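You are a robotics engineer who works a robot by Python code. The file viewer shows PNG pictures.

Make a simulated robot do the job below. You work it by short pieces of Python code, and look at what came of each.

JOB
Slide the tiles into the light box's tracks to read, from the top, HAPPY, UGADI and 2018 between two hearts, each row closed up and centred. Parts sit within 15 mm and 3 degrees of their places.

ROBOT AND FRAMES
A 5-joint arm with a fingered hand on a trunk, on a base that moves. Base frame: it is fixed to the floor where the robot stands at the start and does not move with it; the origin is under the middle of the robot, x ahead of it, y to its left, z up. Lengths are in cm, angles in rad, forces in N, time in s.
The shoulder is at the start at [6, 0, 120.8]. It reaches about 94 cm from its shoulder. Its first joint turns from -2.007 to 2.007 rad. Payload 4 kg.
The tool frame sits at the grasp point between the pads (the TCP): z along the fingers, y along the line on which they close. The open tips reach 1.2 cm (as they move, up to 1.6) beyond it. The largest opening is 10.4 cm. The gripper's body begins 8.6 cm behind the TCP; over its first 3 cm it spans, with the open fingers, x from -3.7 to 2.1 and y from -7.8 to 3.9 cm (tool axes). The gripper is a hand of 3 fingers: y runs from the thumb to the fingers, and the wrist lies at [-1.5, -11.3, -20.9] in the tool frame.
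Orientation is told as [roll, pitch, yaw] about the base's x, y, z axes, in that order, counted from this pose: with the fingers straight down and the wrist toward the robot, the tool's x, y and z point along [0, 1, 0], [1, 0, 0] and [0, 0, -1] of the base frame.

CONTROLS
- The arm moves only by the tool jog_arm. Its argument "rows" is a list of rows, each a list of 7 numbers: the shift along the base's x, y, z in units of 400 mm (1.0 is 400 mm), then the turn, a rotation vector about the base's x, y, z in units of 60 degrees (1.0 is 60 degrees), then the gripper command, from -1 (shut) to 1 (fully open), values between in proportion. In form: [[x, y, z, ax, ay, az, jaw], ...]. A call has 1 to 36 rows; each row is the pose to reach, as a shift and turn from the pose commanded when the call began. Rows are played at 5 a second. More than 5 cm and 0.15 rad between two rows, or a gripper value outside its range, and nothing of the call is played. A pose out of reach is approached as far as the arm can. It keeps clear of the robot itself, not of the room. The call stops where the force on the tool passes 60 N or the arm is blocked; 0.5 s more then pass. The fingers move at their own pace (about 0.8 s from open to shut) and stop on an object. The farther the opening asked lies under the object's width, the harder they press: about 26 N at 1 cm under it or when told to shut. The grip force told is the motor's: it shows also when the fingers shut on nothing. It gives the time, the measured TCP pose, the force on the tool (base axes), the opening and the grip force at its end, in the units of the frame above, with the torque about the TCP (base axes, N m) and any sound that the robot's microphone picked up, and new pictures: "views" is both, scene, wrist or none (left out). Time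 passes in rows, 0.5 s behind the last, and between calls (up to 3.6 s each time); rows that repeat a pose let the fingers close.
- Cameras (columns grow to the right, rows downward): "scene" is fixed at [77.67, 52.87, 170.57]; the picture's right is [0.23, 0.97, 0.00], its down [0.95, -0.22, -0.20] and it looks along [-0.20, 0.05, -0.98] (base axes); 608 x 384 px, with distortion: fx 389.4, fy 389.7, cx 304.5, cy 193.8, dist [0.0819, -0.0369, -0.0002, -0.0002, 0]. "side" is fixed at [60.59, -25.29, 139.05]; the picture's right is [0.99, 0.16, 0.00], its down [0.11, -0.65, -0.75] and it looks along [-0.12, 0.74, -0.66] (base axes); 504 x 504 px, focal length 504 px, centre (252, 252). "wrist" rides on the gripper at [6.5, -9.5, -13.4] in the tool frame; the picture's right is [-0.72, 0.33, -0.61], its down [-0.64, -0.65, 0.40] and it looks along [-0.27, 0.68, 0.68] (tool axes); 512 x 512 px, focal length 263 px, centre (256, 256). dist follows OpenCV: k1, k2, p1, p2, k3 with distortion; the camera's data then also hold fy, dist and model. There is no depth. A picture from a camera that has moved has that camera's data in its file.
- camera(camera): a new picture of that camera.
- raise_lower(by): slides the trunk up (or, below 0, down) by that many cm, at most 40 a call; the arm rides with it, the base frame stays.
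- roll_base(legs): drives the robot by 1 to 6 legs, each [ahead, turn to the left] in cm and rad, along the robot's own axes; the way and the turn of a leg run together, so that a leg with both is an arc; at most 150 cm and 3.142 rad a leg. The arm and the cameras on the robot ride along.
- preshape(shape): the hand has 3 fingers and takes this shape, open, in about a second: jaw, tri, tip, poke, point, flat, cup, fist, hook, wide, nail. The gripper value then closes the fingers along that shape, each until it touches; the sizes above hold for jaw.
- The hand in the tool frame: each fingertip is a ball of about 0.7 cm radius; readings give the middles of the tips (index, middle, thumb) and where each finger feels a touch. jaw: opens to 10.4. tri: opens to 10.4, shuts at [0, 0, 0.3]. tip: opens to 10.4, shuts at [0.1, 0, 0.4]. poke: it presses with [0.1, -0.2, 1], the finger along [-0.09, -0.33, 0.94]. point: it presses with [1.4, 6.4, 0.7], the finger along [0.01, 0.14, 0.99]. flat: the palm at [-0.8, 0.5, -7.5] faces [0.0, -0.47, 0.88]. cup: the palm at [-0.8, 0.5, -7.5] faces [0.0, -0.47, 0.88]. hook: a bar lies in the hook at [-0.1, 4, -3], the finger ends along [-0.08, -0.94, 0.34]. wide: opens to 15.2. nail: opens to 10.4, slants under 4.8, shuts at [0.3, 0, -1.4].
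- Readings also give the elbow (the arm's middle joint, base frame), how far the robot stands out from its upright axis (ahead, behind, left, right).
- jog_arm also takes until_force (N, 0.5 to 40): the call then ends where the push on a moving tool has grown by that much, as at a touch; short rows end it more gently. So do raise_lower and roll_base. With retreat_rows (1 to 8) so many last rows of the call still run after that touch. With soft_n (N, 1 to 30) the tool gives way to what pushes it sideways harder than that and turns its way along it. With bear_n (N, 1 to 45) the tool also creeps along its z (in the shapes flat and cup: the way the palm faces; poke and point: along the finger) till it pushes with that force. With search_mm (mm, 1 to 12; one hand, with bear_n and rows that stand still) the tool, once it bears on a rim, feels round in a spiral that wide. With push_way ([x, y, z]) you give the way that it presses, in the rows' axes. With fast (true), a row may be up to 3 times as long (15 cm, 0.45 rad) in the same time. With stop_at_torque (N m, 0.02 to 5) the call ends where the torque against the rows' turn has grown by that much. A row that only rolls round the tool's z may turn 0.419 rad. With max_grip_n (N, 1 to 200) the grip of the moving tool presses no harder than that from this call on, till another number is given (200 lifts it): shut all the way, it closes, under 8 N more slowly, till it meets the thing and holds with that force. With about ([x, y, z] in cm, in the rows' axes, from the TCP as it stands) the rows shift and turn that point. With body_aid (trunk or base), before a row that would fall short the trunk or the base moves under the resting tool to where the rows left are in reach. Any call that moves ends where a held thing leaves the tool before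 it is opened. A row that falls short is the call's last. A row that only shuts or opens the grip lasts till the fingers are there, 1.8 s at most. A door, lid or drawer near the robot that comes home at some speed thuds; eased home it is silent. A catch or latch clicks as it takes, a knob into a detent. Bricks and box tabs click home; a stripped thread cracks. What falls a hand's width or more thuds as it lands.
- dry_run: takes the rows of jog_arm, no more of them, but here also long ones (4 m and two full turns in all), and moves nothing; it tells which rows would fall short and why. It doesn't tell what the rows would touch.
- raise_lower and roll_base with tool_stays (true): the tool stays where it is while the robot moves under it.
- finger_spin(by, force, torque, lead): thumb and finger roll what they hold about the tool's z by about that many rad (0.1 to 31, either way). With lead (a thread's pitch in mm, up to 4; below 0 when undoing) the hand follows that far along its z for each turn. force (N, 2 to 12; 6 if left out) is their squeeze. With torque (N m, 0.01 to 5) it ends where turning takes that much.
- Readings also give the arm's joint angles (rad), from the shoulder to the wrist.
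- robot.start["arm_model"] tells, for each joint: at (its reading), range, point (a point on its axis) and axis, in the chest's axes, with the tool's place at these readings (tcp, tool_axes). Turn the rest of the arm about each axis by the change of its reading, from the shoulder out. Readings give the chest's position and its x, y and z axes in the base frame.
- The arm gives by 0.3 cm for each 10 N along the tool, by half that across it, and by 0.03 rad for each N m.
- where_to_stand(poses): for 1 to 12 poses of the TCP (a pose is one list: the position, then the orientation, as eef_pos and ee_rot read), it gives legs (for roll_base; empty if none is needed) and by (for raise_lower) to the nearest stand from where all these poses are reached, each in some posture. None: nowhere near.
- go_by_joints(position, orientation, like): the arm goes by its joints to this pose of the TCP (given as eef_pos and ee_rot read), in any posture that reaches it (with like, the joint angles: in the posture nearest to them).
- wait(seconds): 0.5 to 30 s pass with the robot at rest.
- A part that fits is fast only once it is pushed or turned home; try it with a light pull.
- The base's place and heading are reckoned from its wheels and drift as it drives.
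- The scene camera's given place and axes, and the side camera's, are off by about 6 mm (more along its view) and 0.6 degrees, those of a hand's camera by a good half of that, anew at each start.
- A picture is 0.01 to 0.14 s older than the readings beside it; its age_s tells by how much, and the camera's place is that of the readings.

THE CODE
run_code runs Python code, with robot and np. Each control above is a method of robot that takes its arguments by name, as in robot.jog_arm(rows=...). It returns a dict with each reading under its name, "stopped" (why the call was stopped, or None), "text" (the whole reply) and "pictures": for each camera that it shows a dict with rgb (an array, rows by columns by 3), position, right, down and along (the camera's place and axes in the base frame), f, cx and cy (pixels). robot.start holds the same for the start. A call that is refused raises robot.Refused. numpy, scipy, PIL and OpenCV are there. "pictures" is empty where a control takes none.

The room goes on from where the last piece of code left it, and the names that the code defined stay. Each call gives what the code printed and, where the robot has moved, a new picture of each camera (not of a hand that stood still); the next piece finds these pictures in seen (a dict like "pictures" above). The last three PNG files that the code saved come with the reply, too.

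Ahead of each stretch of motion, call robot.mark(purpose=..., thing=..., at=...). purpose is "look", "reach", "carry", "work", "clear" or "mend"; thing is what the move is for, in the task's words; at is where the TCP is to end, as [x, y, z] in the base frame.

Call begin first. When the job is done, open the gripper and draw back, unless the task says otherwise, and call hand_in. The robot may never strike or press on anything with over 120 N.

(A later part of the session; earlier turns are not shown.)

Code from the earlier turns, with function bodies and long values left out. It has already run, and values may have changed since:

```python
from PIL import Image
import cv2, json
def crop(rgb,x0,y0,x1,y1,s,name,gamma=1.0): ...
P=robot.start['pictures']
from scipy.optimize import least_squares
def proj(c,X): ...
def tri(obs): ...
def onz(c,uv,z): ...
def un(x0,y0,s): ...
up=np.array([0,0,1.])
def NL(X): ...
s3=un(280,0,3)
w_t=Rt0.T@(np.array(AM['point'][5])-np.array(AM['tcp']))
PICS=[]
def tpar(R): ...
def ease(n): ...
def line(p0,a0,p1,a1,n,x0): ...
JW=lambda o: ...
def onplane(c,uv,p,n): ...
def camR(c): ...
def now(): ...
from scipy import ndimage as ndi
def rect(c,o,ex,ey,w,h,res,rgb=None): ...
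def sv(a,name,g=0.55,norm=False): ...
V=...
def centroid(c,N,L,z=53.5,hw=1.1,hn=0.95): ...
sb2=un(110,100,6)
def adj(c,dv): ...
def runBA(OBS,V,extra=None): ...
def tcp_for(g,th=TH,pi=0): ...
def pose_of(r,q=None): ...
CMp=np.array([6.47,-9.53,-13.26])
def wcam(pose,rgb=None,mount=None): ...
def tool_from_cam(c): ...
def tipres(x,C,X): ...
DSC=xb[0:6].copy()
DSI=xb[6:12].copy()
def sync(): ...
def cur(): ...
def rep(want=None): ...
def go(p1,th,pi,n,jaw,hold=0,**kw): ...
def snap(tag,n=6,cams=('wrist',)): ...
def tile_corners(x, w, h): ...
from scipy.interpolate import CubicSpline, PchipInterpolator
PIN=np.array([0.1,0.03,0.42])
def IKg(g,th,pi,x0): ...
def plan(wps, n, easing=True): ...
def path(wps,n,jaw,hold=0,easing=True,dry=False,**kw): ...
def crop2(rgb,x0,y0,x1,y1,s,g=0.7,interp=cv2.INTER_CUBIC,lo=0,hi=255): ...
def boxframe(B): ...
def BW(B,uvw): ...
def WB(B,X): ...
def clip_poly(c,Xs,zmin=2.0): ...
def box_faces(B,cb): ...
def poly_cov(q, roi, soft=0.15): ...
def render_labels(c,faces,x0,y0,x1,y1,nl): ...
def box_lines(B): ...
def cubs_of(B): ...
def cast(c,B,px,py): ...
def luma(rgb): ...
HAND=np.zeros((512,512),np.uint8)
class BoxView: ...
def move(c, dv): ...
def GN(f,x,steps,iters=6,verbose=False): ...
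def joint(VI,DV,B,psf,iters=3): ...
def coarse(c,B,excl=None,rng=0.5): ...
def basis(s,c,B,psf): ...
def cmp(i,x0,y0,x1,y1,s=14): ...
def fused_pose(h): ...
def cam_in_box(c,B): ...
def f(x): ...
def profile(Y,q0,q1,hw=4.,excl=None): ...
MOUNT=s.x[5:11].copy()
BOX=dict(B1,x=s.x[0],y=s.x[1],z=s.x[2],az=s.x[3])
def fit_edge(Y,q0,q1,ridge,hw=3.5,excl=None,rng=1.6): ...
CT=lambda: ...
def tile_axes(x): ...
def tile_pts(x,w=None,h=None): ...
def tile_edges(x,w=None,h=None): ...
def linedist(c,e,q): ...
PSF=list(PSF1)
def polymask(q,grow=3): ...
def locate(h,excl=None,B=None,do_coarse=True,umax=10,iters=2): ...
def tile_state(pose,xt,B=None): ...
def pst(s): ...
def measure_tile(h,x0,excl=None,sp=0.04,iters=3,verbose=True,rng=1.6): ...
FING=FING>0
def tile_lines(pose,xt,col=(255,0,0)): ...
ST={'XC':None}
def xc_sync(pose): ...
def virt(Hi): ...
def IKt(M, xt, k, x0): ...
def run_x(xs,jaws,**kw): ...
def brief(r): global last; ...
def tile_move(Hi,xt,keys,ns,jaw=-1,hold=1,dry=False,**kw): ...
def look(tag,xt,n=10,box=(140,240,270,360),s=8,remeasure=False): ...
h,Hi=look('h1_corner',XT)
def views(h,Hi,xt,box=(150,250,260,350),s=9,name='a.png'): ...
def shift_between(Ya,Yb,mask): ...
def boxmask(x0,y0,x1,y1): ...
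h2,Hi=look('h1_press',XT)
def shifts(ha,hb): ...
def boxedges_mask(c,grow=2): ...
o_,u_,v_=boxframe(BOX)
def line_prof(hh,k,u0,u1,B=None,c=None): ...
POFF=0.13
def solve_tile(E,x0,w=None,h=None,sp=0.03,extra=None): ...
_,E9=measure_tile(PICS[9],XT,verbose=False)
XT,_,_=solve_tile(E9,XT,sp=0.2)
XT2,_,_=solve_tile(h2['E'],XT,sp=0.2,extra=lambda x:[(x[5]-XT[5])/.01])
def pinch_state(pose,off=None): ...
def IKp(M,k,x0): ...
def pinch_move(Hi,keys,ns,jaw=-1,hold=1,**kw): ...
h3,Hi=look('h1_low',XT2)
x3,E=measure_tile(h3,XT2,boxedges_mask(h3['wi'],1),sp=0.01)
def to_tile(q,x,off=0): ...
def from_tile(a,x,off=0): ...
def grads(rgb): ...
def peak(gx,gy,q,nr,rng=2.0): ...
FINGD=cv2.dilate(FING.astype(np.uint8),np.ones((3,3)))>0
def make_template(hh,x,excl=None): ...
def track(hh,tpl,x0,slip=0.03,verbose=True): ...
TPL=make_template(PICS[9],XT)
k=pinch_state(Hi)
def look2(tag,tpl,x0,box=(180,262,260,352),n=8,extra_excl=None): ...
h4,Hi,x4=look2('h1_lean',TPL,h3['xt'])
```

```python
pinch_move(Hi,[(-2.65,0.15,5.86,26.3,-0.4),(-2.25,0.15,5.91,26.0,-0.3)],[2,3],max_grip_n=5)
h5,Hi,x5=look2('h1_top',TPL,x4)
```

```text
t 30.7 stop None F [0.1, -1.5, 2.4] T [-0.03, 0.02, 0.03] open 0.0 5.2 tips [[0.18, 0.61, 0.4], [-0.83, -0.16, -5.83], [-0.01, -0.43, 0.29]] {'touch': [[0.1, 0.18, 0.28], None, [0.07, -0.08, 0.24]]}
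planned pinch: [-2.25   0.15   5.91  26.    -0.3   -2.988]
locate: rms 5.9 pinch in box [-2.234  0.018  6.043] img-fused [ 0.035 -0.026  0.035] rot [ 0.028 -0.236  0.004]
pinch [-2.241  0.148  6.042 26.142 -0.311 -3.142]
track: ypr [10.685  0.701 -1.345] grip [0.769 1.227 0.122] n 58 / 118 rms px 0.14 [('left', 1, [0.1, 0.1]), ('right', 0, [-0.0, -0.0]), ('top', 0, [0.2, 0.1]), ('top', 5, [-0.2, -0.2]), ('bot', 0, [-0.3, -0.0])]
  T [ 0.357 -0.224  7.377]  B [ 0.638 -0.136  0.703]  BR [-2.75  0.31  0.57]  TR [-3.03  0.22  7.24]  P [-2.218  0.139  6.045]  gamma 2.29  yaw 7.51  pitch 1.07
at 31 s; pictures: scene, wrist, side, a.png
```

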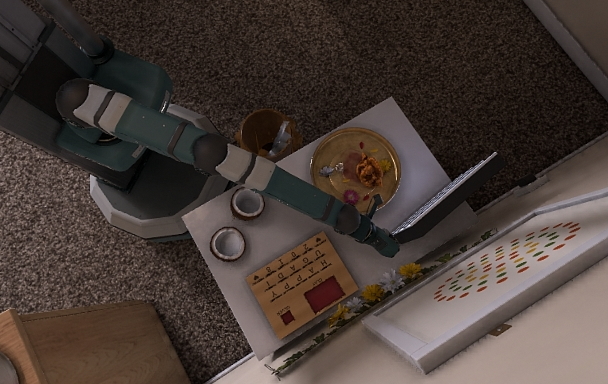

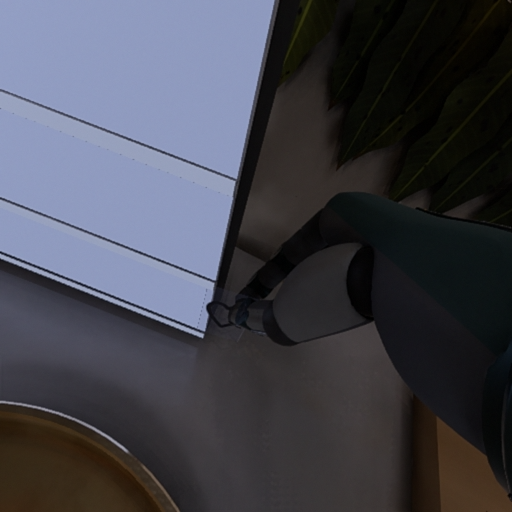

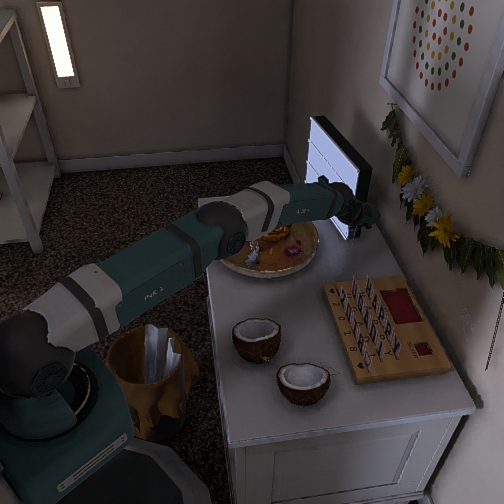

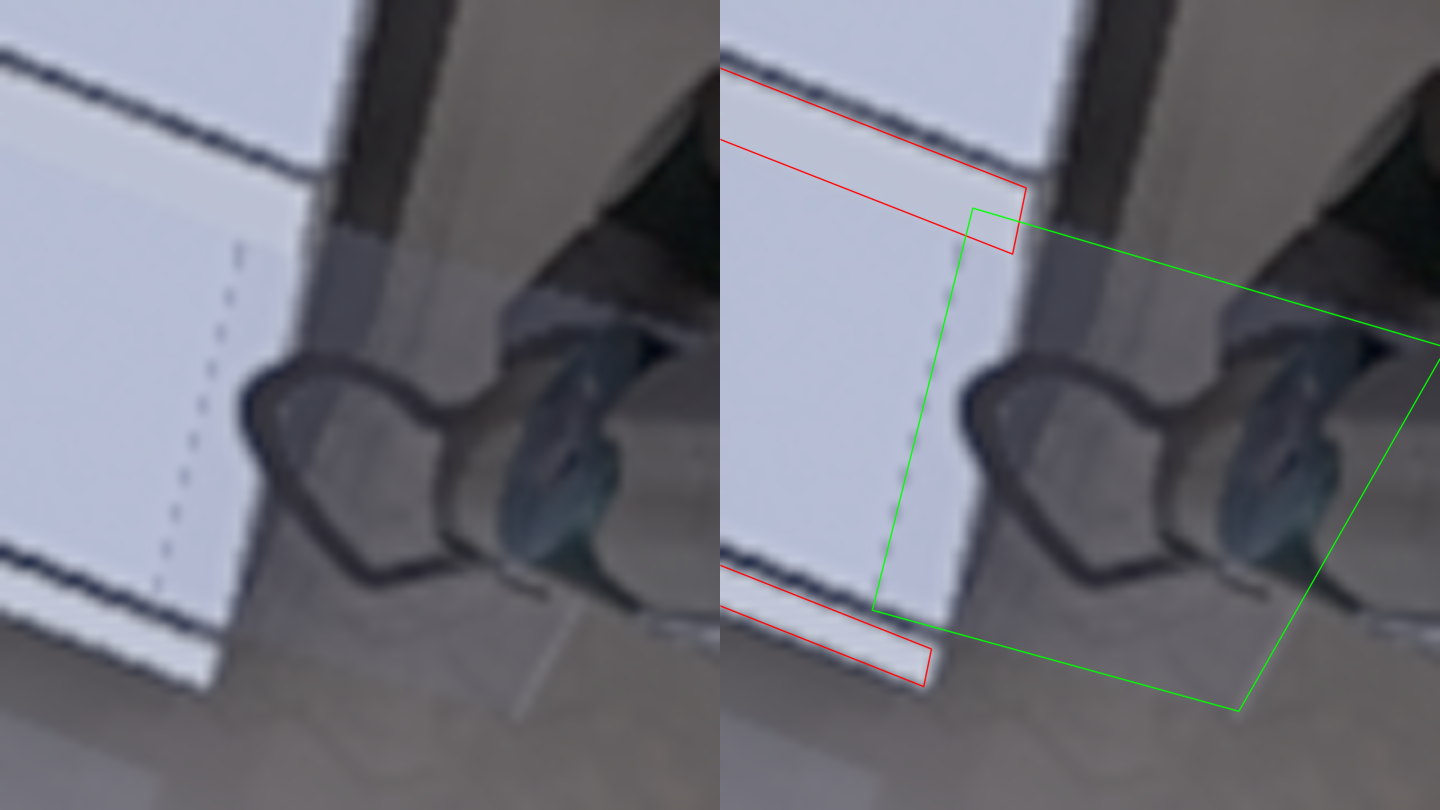

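```python
pinch_move(Hi,[(-2.24,-0.16,6.10,25.6,0.0),(-1.6,-0.16,6.12,25.2,0.0)],[2,3],hold=2)
h6,Hi,x6=look2('h1_in',TPL,x5)
```

```text
t 32.2 stop None F [0.6, -0.4, 2.0] T [0.02, -0.02, 0.01] open 0.0 4.7 tips [[0.12, 0.66, 0.34], [-0.94, -0.26, -5.78], [0.12, -0.5, 0.29]] {'mean force': [0.77, -1.26, 3.06], 'touch': [[0.02, 0.21, 0.38], None, [0.17, 0.09, 0.29]]}
planned pinch: [-1.6   -0.16   6.12  25.2   -0.    -1.616]
locate: rms 6.0 pinch in box [-1.6   -0.288  6.096] img-fused [0.05  0.047 0.095] rot [-0.04  -0.312 -0.079]
pinch [-1.604 -0.158  6.096 24.88  -0.095 -1.562]
track: ypr [ 3.475  1.562 -2.42 ] grip [0.744 1.225 0.123] n 72 / 118 rms px 0.36 [('left', 1, [-0.0, 0.1]), ('right', 0, [0.1, -0.1]), ('bot', 0, [0.1, 0.0])]
  T [ 1.078 -0.286  7.323]  B [ 1.08  -0.098  0.645]  BR [-2.34  0.01  0.65]  TR [-2.34 -0.18  7.32]  P [-1.596 -0.165  6.099]  gamma -0.04  yaw 1.84  pitch 1.61
at 32 s; pictures: scene, wrist, side, a.png
```

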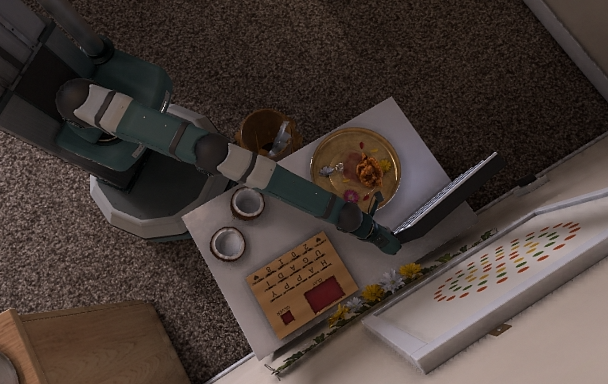

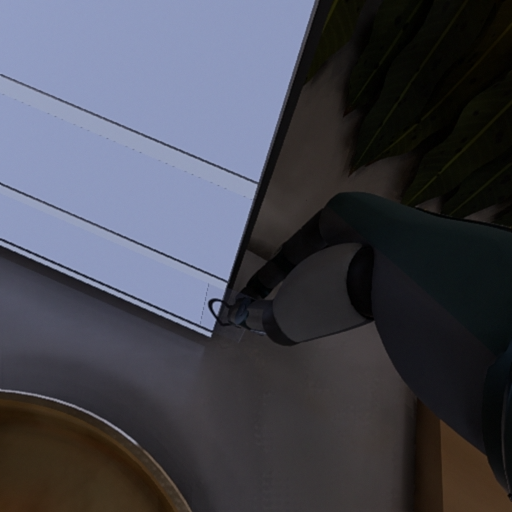

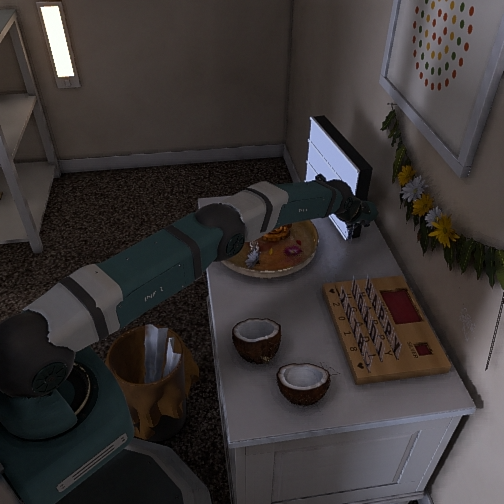

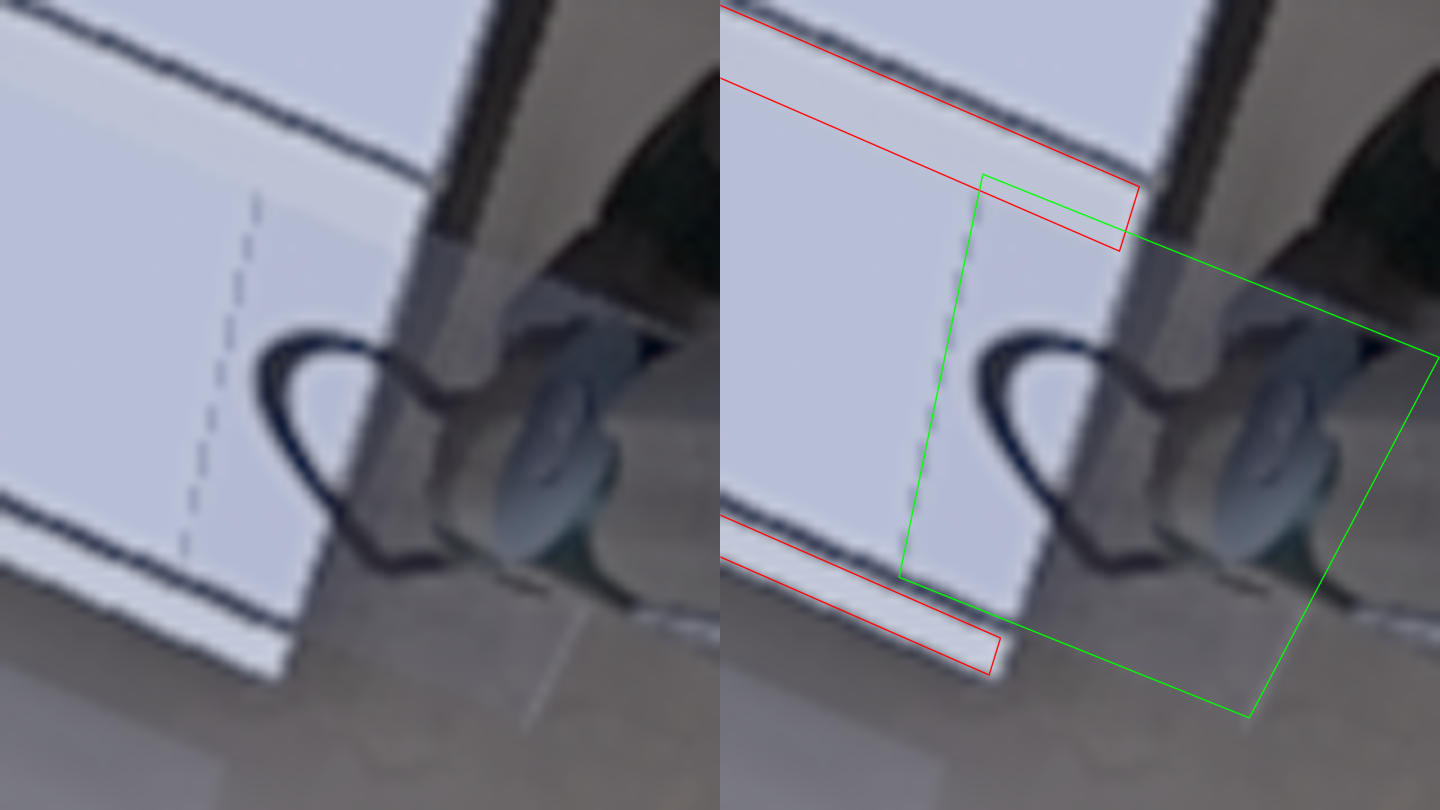

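```python
pinch_move(Hi,[(-1.55,-0.17,6.24,24.9,0.0),(-0.92,-0.17,6.24,24.9,0.0)],[1,3],hold=3)
h7,Hi,x7=look2('h1_deep',TPL,x6)
```

```text
t 33.7 stop None F [0.7, 0.5, 0.1] T [0.02, -0.01, -0.01] open 0.0 4.7 tips [[0.12, 0.66, 0.34], [-0.94, -0.26, -5.78], [0.02, -0.51, 0.33]] {'mean force': [0.2, -0.24, 0.58], 'touch': [[0.23, 0.18, 0.35], None, [0.21, 0.12, 0.27]]}
planned pinch: [-0.92  -0.17   6.24  24.9    0.    -1.113]
locate: rms 4.2 pinch in box [-0.892 -0.311  6.131] img-fused [-0.019  0.016  0.021] rot [-0.097 -0.268 -0.117]
pinch [-0.895 -0.181  6.131 24.797 -0.132 -1.048]
track: ypr [ 3.119  1.606 -0.377] grip [0.74  1.213 0.12 ] n 100 / 118 rms px 0.36 [('left', 1, [-0.0, 0.0]), ('right', 0, [0.0, -0.0])]
  T [ 1.747 -0.32   7.437]  B [ 1.977 -0.141  0.763]  BR [-1.44 -0.02  0.65]  TR [-1.67 -0.2   7.32]  P [-0.888 -0.191  6.134]  gamma 1.92  yaw 2.06  pitch 1.6
at 34 s; pictures: scene, wrist, side, a.png
```

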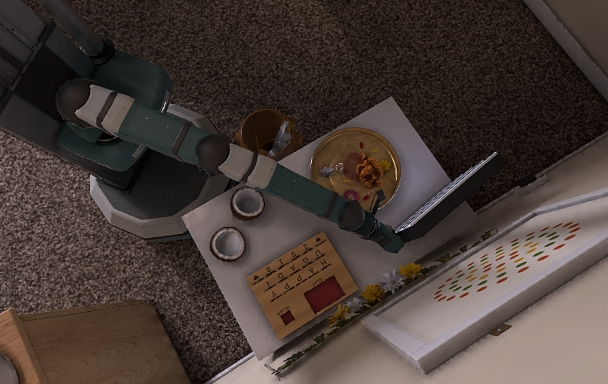

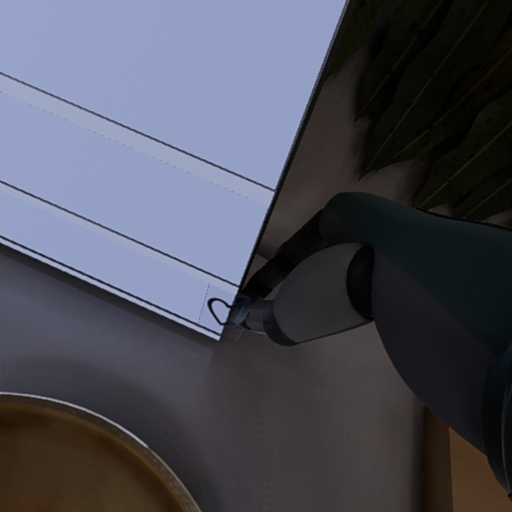

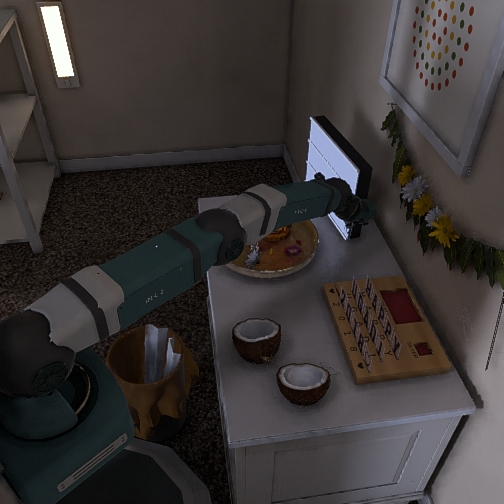

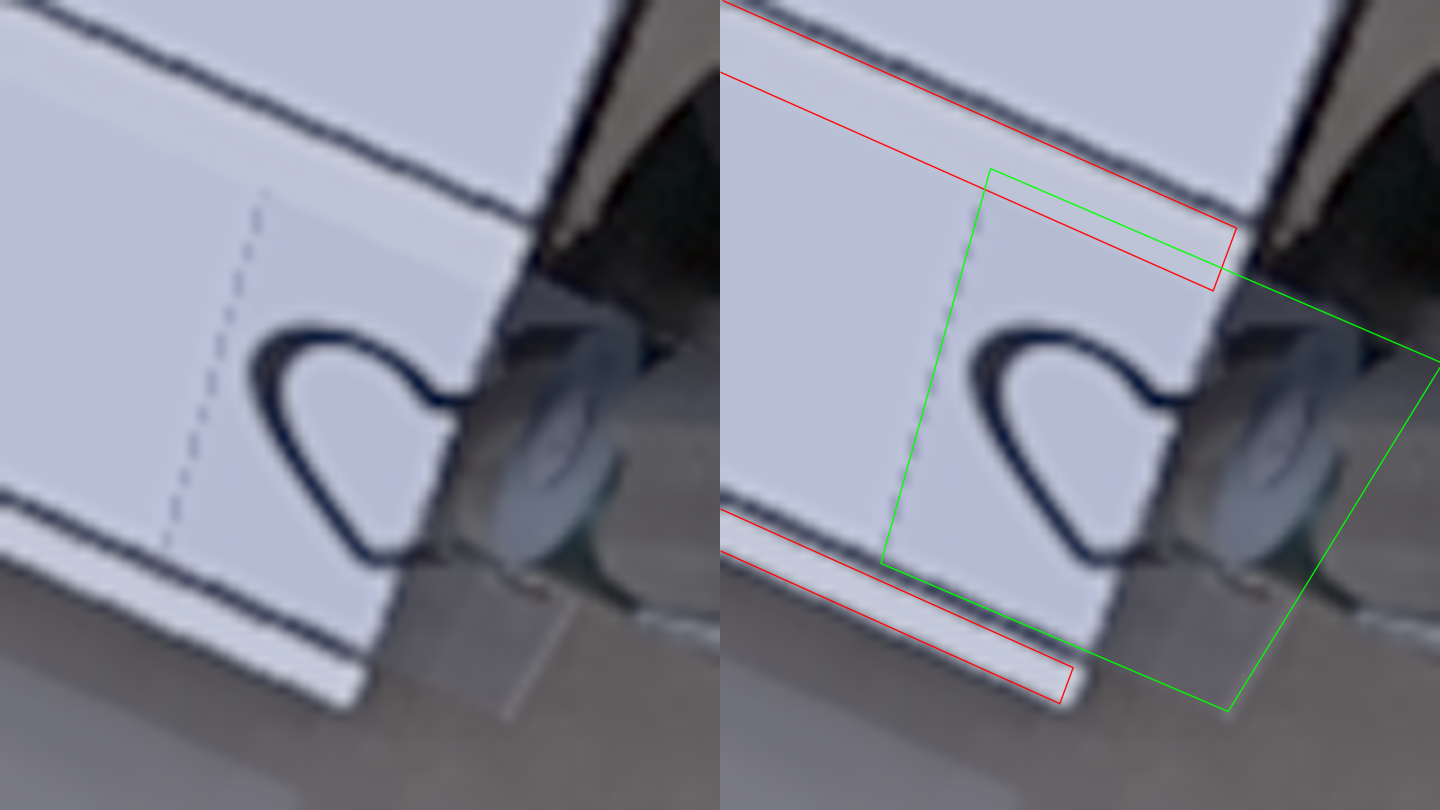

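```python
crop(PICS[9]['w']['rgb'],0,370,150,512,6,'a.png',0.5)
crop(PICS[5]['w']['rgb'],0,190,70,440,4,'b.png',0.5)
crop(P['side']['rgb'],200,185,330,290,8,'c.png',0.55)
```

```text
at 34 s; pictures: a.png, b.png, c.png
```

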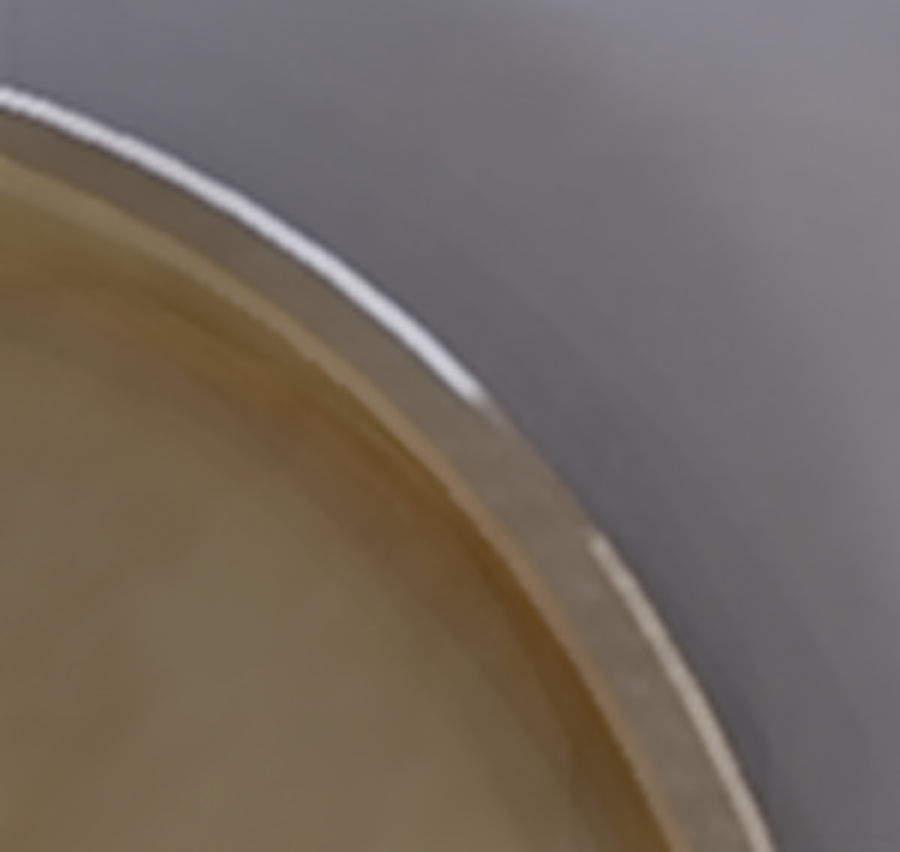

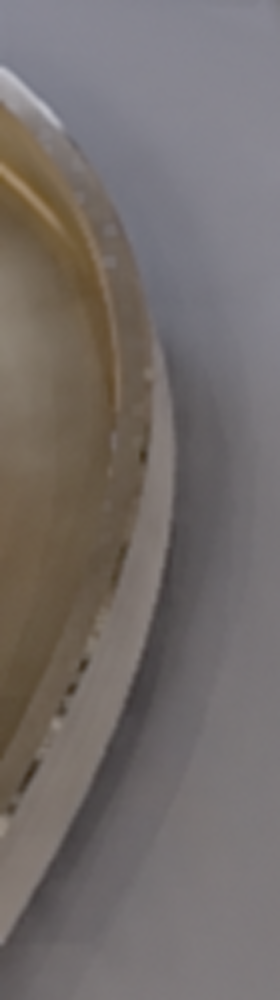

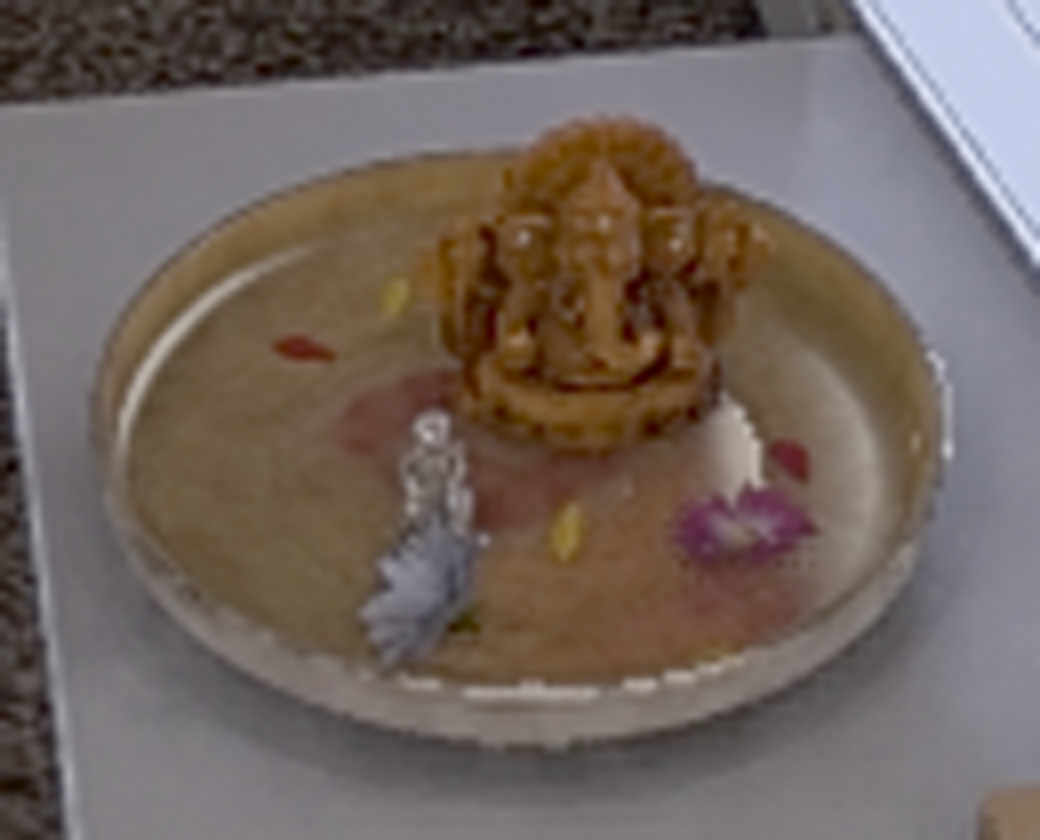

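```python
CS=adj(P['side'],DSI); CC=adj(P['scene'],DSC)
ra=un(0,370,6); rb=un(0,190,4); rc=un(200,185,8)
pts=[(PICS[9]['wi'],ra(*q)) for q in [(0,85),(250,200),(480,390),(610,540),(775,850)]]+[(PICS[5]['w'],rb(*q)) for q in [(5,67),(70,130),(130,240),(155,350),(135,540),(65,720)]]+[(CS,rc(*q)) for q in [(92,430),(250,205),(440,148),(945,400),(540,698),(850,260)]]
def f(x): return [np.linalg.norm(onz(c,q,x[3])[:2]-x[:2])-x[2] for c,q in pts]
s=least_squares(f,[49,76,14,54]); PL=s.x; print('plate',WB(BOX,[PL[0],PL[1],PL[3]]),PL[2],NL([PL[0],PL[1],PL[3]]),np.round(s.fun,2))
X,e=tri([(CS,rc(605,120)),(adj(V['stand'],MOUNT),sb2(240,485)),(CC,s3(283,505))]); print('figure top',WB(BOX,X),e)
X,e=tri([(CS,rc(765,240)),(adj(V['stand'],MOUNT),sb2(325,625)),(CC,s3(300,560))]); print('figure right arm',WB(BOX,X),e)
BALL=np.array([1.39,6.3,0.0])
def pt_state(pose,pt):
    p,R=pose; az,th,pi=tpar(R); return np.r_[WB(BOX,p+R@pt),np.degrees([th,pi,az-BOX['az']])]
def IKpt(M,pt,k,x0):
    s=least_squares(lambda x:(pt_state(M(x),pt)[:5]-k)*[1,1,1,.2,.2],x0,bounds=([-1.95,-0.31,0.3,-2.02,-3],[1.95,2.7,2.56,2.02,3])); assert np.linalg.norm(s.fun)<0.01,(k,s.fun); return s.x
M=virt(Hi)
for k in [(-3.3,-1.2,8.5,45,2),(-2.6,-0.2,4.5,45,2),(1.7,-0.7,4.5,45,2),(4.3,-0.7,4.5,45,2),(6,-0.7,11.2,45,2),(6,-0.7,18.3,45,2)]:
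    x=IKpt(M,BALL,np.array(k),ST['XC']); print(k,x,'pinch',pinch_state(M(x)),'cam',pt_state(M(x),CMp)[:3],'wrist',pt_state(M(x),w_t)[:3],'thumb',pt_state(M(x),np.array([0,-2,-2]))[:3],'incl',np.degrees(np.arcsin(M(x)[1]@np.array([0.01,.14,.99])@v_)))
```

```text
plate [  3.684 -22.454   4.175] 14.142521111199745 [69.717 57.986 54.946] [ 0.05  0.05  0.01  0.03  0.    0.05  0.07  0.03  0.05  0.04  0.01 -0.08 -0.03  0.22 -0.17 -0.05 -0.31]
figure top [  7.126 -18.832  11.781] [np.float64(0.5263885759425533), np.float64(1.107896807026896), np.float64(1.2274524507449889)]
figure right arm [  5.302 -13.641   7.911] [np.float64(0.16598195457838197), np.float64(0.7118976154638218), np.float64(0.5535591913678946)]
(-3.3, -1.2, 8.5, 45, 2) [-0.031  1.072  1.38  -0.311  1.009] pinch [ -2.543  -7.278   7.077  45.      2.    -12.861] cam [ -5.317 -18.352  20.908] wrist [-15.694 -22.576  20.629] thumb [-3.787 -9.835  8.641] incl 18.50438017560101
(-2.6, -0.2, 4.5, 45, 2) [-0.032  1.192  1.264 -0.316  1.009] pinch [ -1.852  -6.279   3.077  45.      2.    -12.783] cam [ -4.64  -17.349  16.908] wrist [-15.023 -21.559  16.629] thumb [-3.099 -8.834  4.641] incl 18.450685979646554
(1.7, -0.7, 4.5, 45, 2) [-0.079  1.238  1.159 -0.258  1.008] pinch [  2.161  -6.808   3.077  45.      2.    -10.085] cam [ -1.145 -17.734  16.908] wrist [-11.715 -21.45   16.629] thumb [ 0.795 -9.301  4.641] incl 16.58162406509859
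(4.3, -0.7, 4.5, 45, 2) [-0.105  1.279  1.068 -0.208  1.008] pinch [ 4.605 -6.817  3.077 45.     2.    -8.622] cam [  1.021 -17.656  16.908] wrist [ -9.64  -21.101  16.629] thumb [ 3.176 -9.275  4.641] incl 15.560479474223893
(6, -0.7, 11.2, 45, 2) [-0.121  1.159  1.095 -0.114  1.008] pinch [ 6.206 -6.822  9.777 45.     2.    -7.692] cam [  2.446 -17.601  23.608] wrist [ -8.269 -20.872  23.329] thumb [ 4.737 -9.256 11.341] incl 14.908195986926389
(6, -0.7, 18.3, 45, 2) [-0.121  1.024  1.138 -0.023  1.008] pinch [ 6.206 -6.822 16.877 45.     2.    -7.692] cam [  2.446 -17.601  30.708] wrist [ -8.269 -20.872  30.429] thumb [ 4.737 -9.256 18.441] incl 14.908092197770198
at 34 s; pictures: none, as the robot has not moved
```

```python
def spline_x(M,pt,keys,n,x0=None,easing=True,wts=(1,1,1,.25,.25)):
    x=ST['XC'] if x0 is None else x0
    K=np.array([pt_state(M(x),pt)[:5]]+[np.array(k,float) for k in keys]); dd=np.linalg.norm(np.diff(K*wts,axis=0),axis=1)+1e-6; s=np.r_[0,np.cumsum(dd)]/dd.sum()
    sp_=PchipInterpolator(s,K) if len(K)>2 else (lambda u:K[0]+(K[1]-K[0])*u); xs=[]
    for u in (ease(n) if easing else np.arange(1,n+1)/n): x=IKpt(M,pt,sp_(u),x); xs.append(x)
    return xs
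PP=PIN+[0,POFF,0]
robot.mark(purpose='clear',thing='left heart tile',at=[float(v) for v in BW(BOX,(-2.6,-7.3,8))])
M=virt(Hi)
xs=[ST['XC']]*2+spline_x(M,PP,[(-2.6,-0.2,8.2,27,0),(-3.2,-3,8.7,35,0),(-2.6,-7.3,7.7,45,0)],9)
run_x(xs,JW(1.6))
r=robot.preshape(shape='point'); brief(r); print(r['text'])
h8=snap('point1',8,('wrist','side')); Hi8=locate(h8,boxmask(150,200,330,400)); print(pt_state(Hi8,BALL),pt_state(M(ST['XC']),BALL))
crop(h8['w']['rgb'],120,130,360,400,4.5,'a.png',0.55); crop(h8['cams']['side']['rgb'],290,170,400,270,9,'b.png',0.55)
```

```text
t 36.9 stop None F [0.5, -0.1, 0.3] T [-0.03, -0.03, -0.03] open 1.72 0.1 tips [[0.14, 1.57, 0.45], [-0.97, -0.44, -4.77], [0.03, -1.59, 0.23]] {}
t 38.5 stop None F [-0.9, -0.8, -0.5] T [0.02, -0.01, 0.01] open 0.0 0.1 tips [[1.33, 6.61, -0.18], [-1.0, -0.71, -5.2], [1.95, 3.3, -2.76]] {}
time: 38.5
eef_pos: [64.72, 77.44, 58.46]
ee_rot: [0.784, 0.005, 0.22]
force: [-0.9, -0.8, -0.5]
torque: [0.02, -0.01, 0.01]
opening: 0.0
finger_force: 0.1
shape: point
fingertips: [[1.33, 6.61, -0.18], [-1.0, -0.71, -5.2], [1.95, 3.3, -2.76]]
joint angles: [-0.028, 1.056, 0.0, 1.368, 0.0, -0.251, 1.03]
elbow: [42.36, 37.73, 96.74]
trunk travel left (down, up): [-34.1, 64.9]
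robot x, y, heading: [21.04, 7.34, 0.948]
stands out: [89.2, 28.6, 32.6, 32.6]
chest position: [21.35, 7.01, 83.18]
chest axes: [[0.5847, 0.8112, -0.0001], [-0.8112, 0.5847, -0.0001], [0.0, 0.0001, 1.0]]
code29:15: RuntimeWarning: divide by zero encountered in divide
  iu,iv,iw=[1/(A[i,0]*x+A[i,1]*y+A[i,2]) for i in range(3)]
locate: rms 8.2 pinch in box [-2.581 -7.355  7.501] img-fused [ 0.06  -0.025 -0.059] rot [-0.039 -0.165  0.133]
[ -3.448  -1.114   8.707  44.853  -0.013 -13.544] [ -3.469  -1.191   8.909  45.     -0.    -13.819]
at 38 s; pictures: scene, wrist, side, a.png, b.png
```

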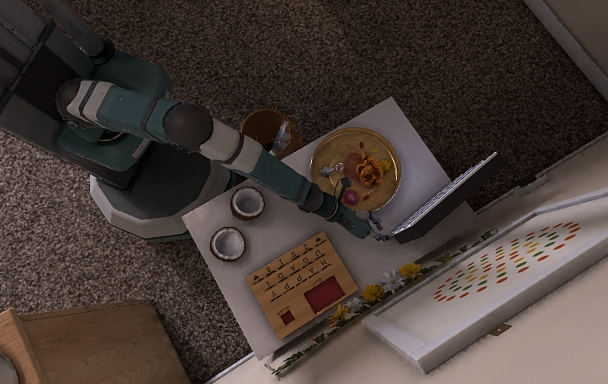

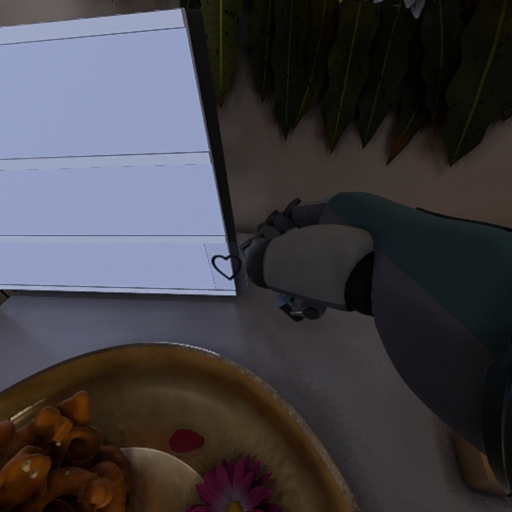

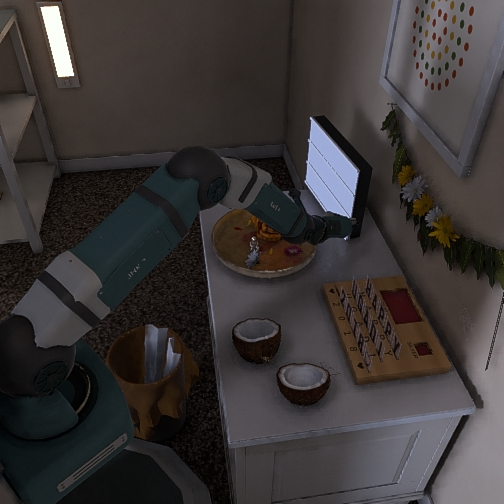

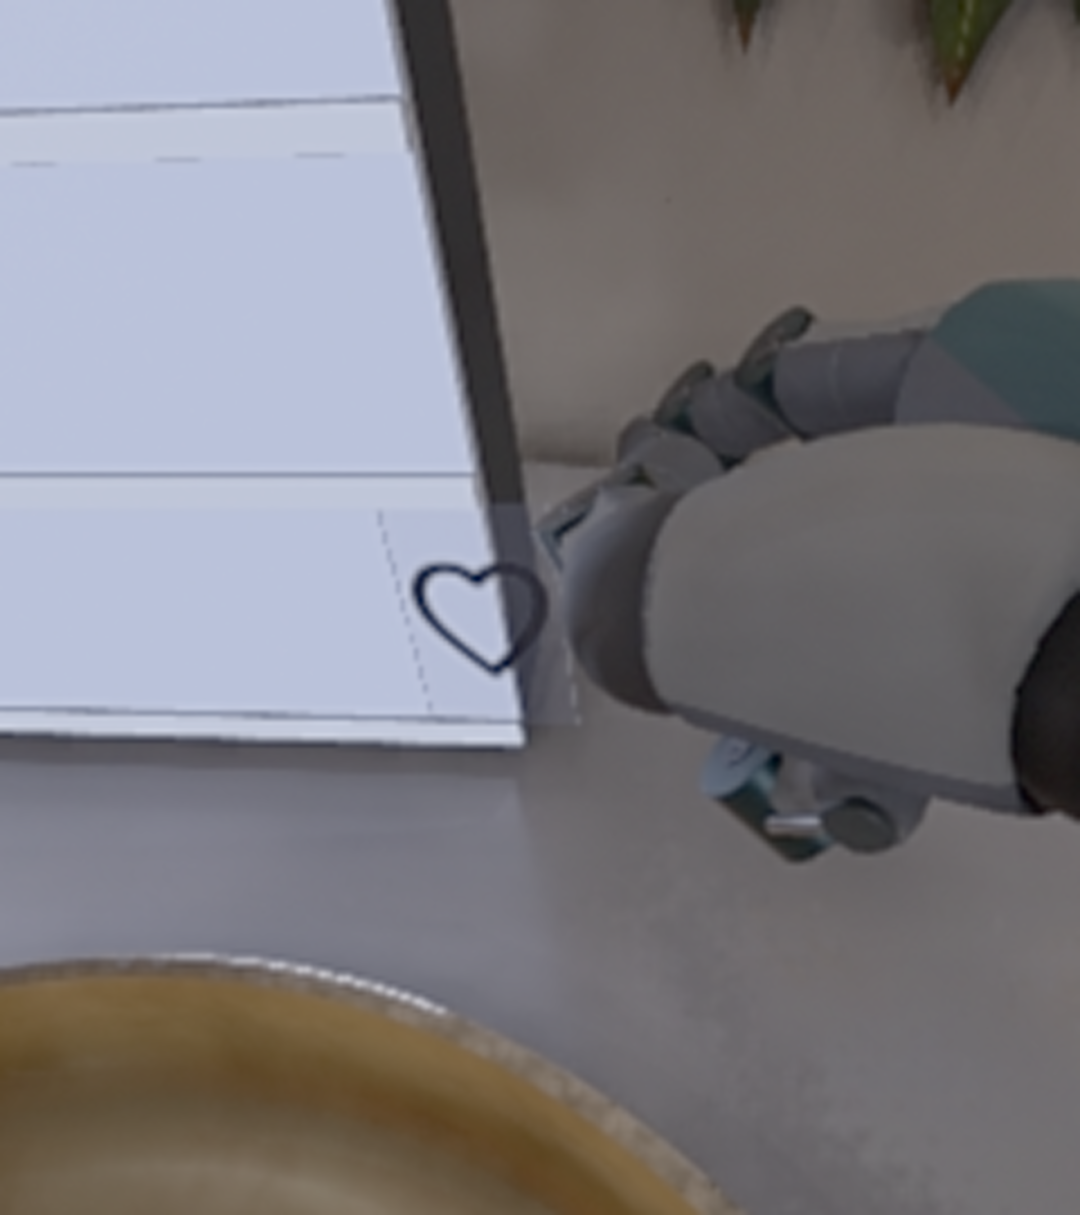

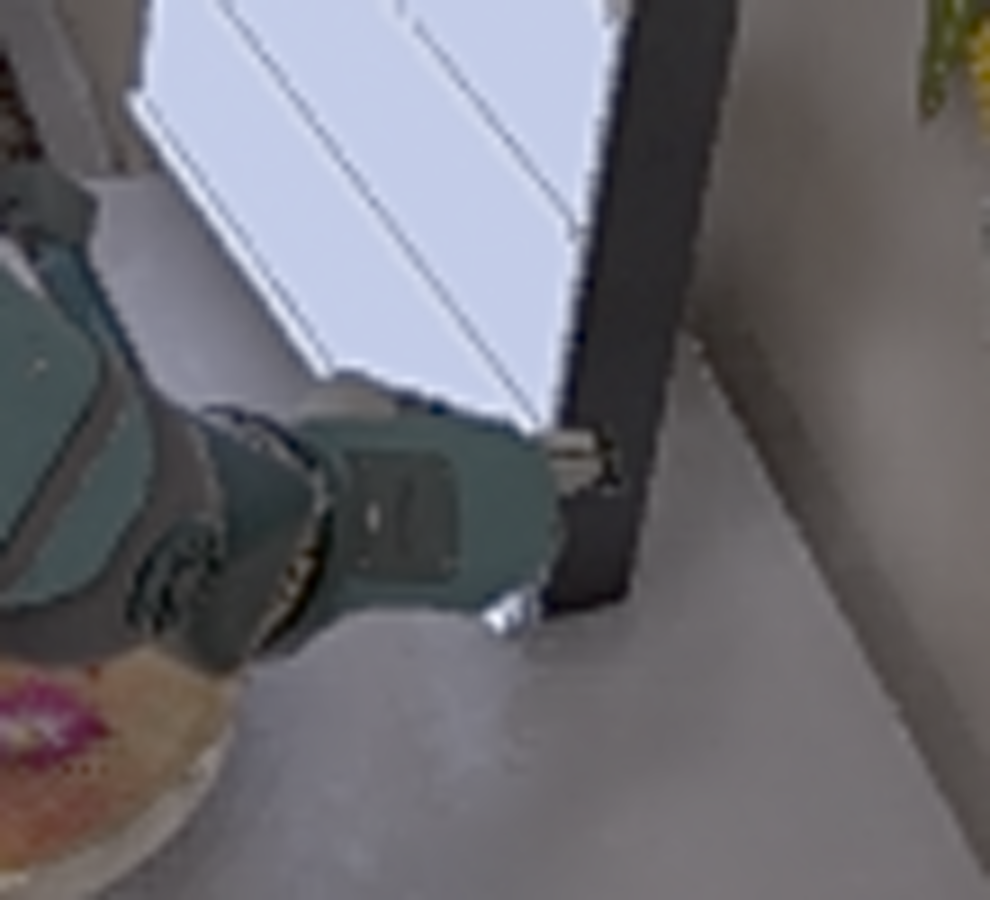

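```python
import warnings; warnings.filterwarnings('ignore')
HANDP=np.zeros((512,512),np.uint8); cv2.fillPoly(HANDP,[np.array([[236,246],[252,222],[298,194],[330,195],[345,188],[512,215],[512,512],[440,440],[375,335],[290,326],[272,300],[246,280]])],1)
HANDT=HAND.copy(); HAND=HANDP
Hi8=locate(h8,boxmask(200,238,260,292)); c=h8['wi']; W=h8['w']['rgb']; print(WB(BOX,c['position']))
bv=BoxView(W,c,BOX,boxmask(200,238,260,292),10); r=bv.res(c,BOX,PSF); print(bv.k)
a=np.clip(128+3*bv.pic(r)[0:320,0:270],0,255); a[~bv.m[0:320,0:270]]=90
Image.fromarray(cv2.resize(a.astype(np.uint8),None,fx=3.5,fy=3.5,interpolation=cv2.INTER_NEAREST)).save('b.png')
Image.fromarray(np.hstack([crop2(W,215,230,255,300,14,1.0,lo=0,hi=110),crop2(W,195,230,245,300,14,1.0,lo=130,hi=220)])).save('a.png')
s45=un(120,130,4.5)
for nm,a,b,rd in [('left',s45(381,520),s45(429,700),1),('right',s45(566,660),s45(579,718),1),('top',s45(500,503),s45(545,503),0),('bot',s45(530,722),s45(572,724),0)]:
    o=fit_edge(W,np.array(a),np.array(b),rd,2.6 if rd else 3.0); print(nm,o)
    for vv in (-0.15,-0.03): print('   ',vv,[WB(BOX,onplane(c,q,o_+vv*v_,v_)) for q in o[0]])
```

```text
locate: rms 7.6 pinch in box [-2.579 -7.371  7.504] img-fused [ 0.062 -0.042 -0.056] rot [-0.023 -0.137  0.123]
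[ -5.377 -17.688  21.53 ]
[155.912 161.031  76.256  54.166  18.045  33.894  -1.114   4.322  -2.3     8.328  11.446  20.187  -0.832]
left ([array([206.751, 254.038]), array([212.955, 277.13 ])], np.float64(0.2116462999918809), array([  4.308, -26.088]))
    -0.15 [array([ 2.048, -0.15 ,  5.754]), array([ 2.036, -0.15 ,  2.646])]
    -0.03 [array([ 2.098, -0.03 ,  5.646]), array([ 2.086, -0.03 ,  2.517])]
right ([array([246.739, 279.386]), array([247.813, 286.868])], np.float64(0.15565680960582695), array([ 2.306, 16.758]))
    -0.15 [array([-1.374, -0.15 ,  2.426]), array([-1.377, -0.15 ,  1.303])]
    -0.03 [array([-1.346, -0.03 ,  2.295]), array([-1.349, -0.03 ,  1.164])]
top ([array([233.128, 241.681]), array([238.872, 239.177])], np.float64(1.2271996824091935), array([5.754]))
    -0.15 [array([-0.632, -0.15 ,  7.243]), array([-1.175, -0.15 ,  7.525])]
    -0.03 [array([-0.6  , -0.03 ,  7.145]), array([-1.147, -0.03 ,  7.43 ])]
bot ([array([239.908, 290.905]), array([245.095, 290.821])], np.float64(0.19207213996599234), array([-2.634]))
    -0.15 [array([-0.48 , -0.15 ,  0.632]), array([-1.032, -0.15 ,  0.669])]
    -0.03 [array([-0.446, -0.03 ,  0.489]), array([-1.002, -0.03 ,  0.526])]
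at 38 s; pictures: b.png, a.png
```

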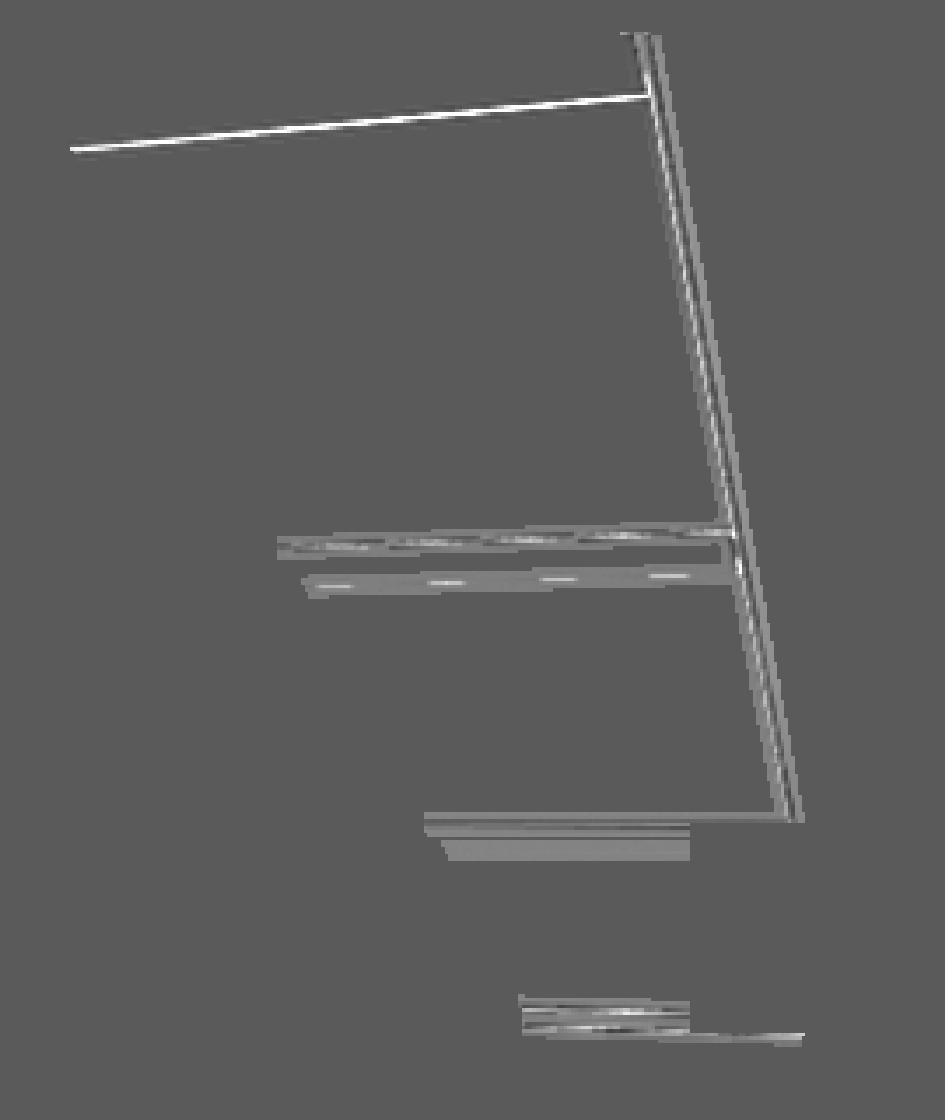

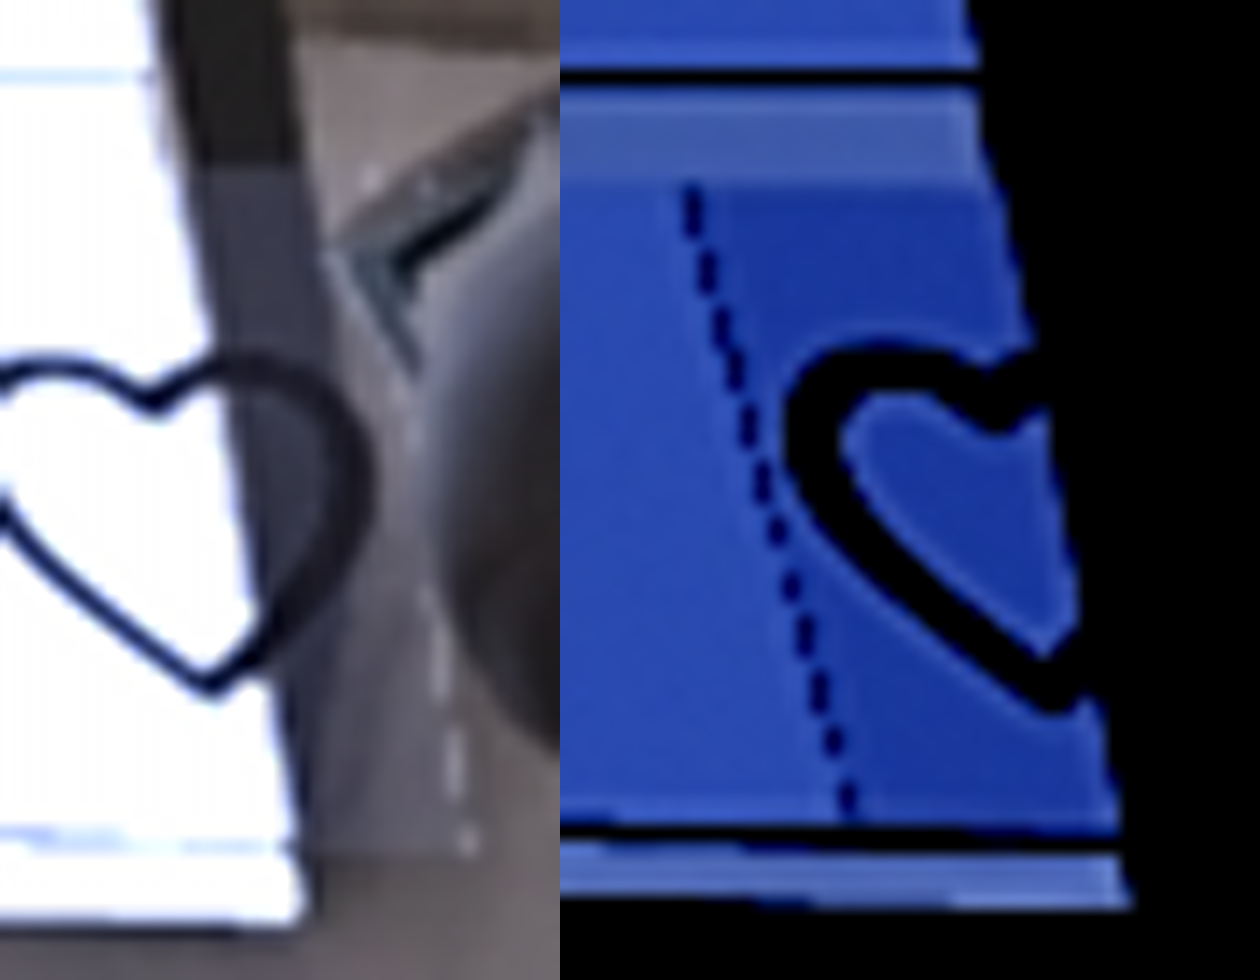

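```python
BALL=np.array([1.25,6.75,0.1])
robot.mark(purpose='work',thing='left heart tile',at=[float(v) for v in BW(BOX,(2,-6.8,3.6))])
M=virt(Hi8); print(pt_state(M(ST['XC']),BALL))
xs=spline_x(M,BALL,[(-3.0,-0.25,5.6,45,1),(-2.3,-0.2,4.9,45,1),(-1.0,-0.2,4.9,45,1)],10)
run_x(xs+xs[-1:],JW(1.6))
def lookp(tag,row=0,box=(200,200,320,310),n=6,ulim=(-2,8)):
    global HAND
    HAND=HANDP; hh=snap(tag,n); c=wcam(fused_pose(hh),None,MOUNT); ex=np.zeros((512,512),bool)
    for rr in range(3):
        if rr in FILLED or rr==row:
            z=BOX['z0']+rr*BOX['pitch']; ex|=polymask(proj(c,BW(BOX,[(-2,0,z+1.5),(12,0,z+1.5),(12,0,z+6),(-2,0,z+6)])),1)
    ex|=polymask(proj(c,BW(BOX,[(-1,-.3,21.3),(12,-.3,21.3),(12,-.3,21.6),(-1,-.3,21.6)])),2) if WB(BOX,c['position'])[2]<27 else False
    Hi=locate(hh,ex); print('ball',pt_state(Hi,BALL))
    c=hh['wi']; q=proj(c,Hi[0]+Hi[1]@BALL)[0]
    Image.fromarray(np.hstack([crop2(c['rgb'],*box,7,0.55),crop2(cv2.flip(rect(c,BW(BOX,(-3,-0.1,BOX['z0']+row*BOX['pitch']+7.7)),u_,-up,15,8.5,0.02),1),0,0,750,425,1,0.55).repeat(1,0) if False else crop2(c['rgb'],*box,7,1.0,lo=0,hi=100)])).save('a.png')
    return hh,Hi
FILLED=set()
h9,Hi=lookp('push1')
```

```text
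[ -3.581  -0.7     8.538  44.875  -0.037 -13.554]
t 40.8 stop None F [0.5, -0.1, -0.6] T [-0.01, 0.02, -0.01] open 9.59 0.0 tips [[1.35, 6.15, 0.06], [-1.05, -0.69, -5.71], [1.78, 3.13, -2.68]] {}
locate: rms 6.9 pinch in box [-0.185 -6.839  3.623] img-fused [ 0.003  0.068 -0.162] rot [ 0.11  -0.287  0.093]
ball [ -0.998  -0.169   4.819  45.386   1.3   -11.898]
at 41 s; pictures: scene, wrist, side, a.png
```

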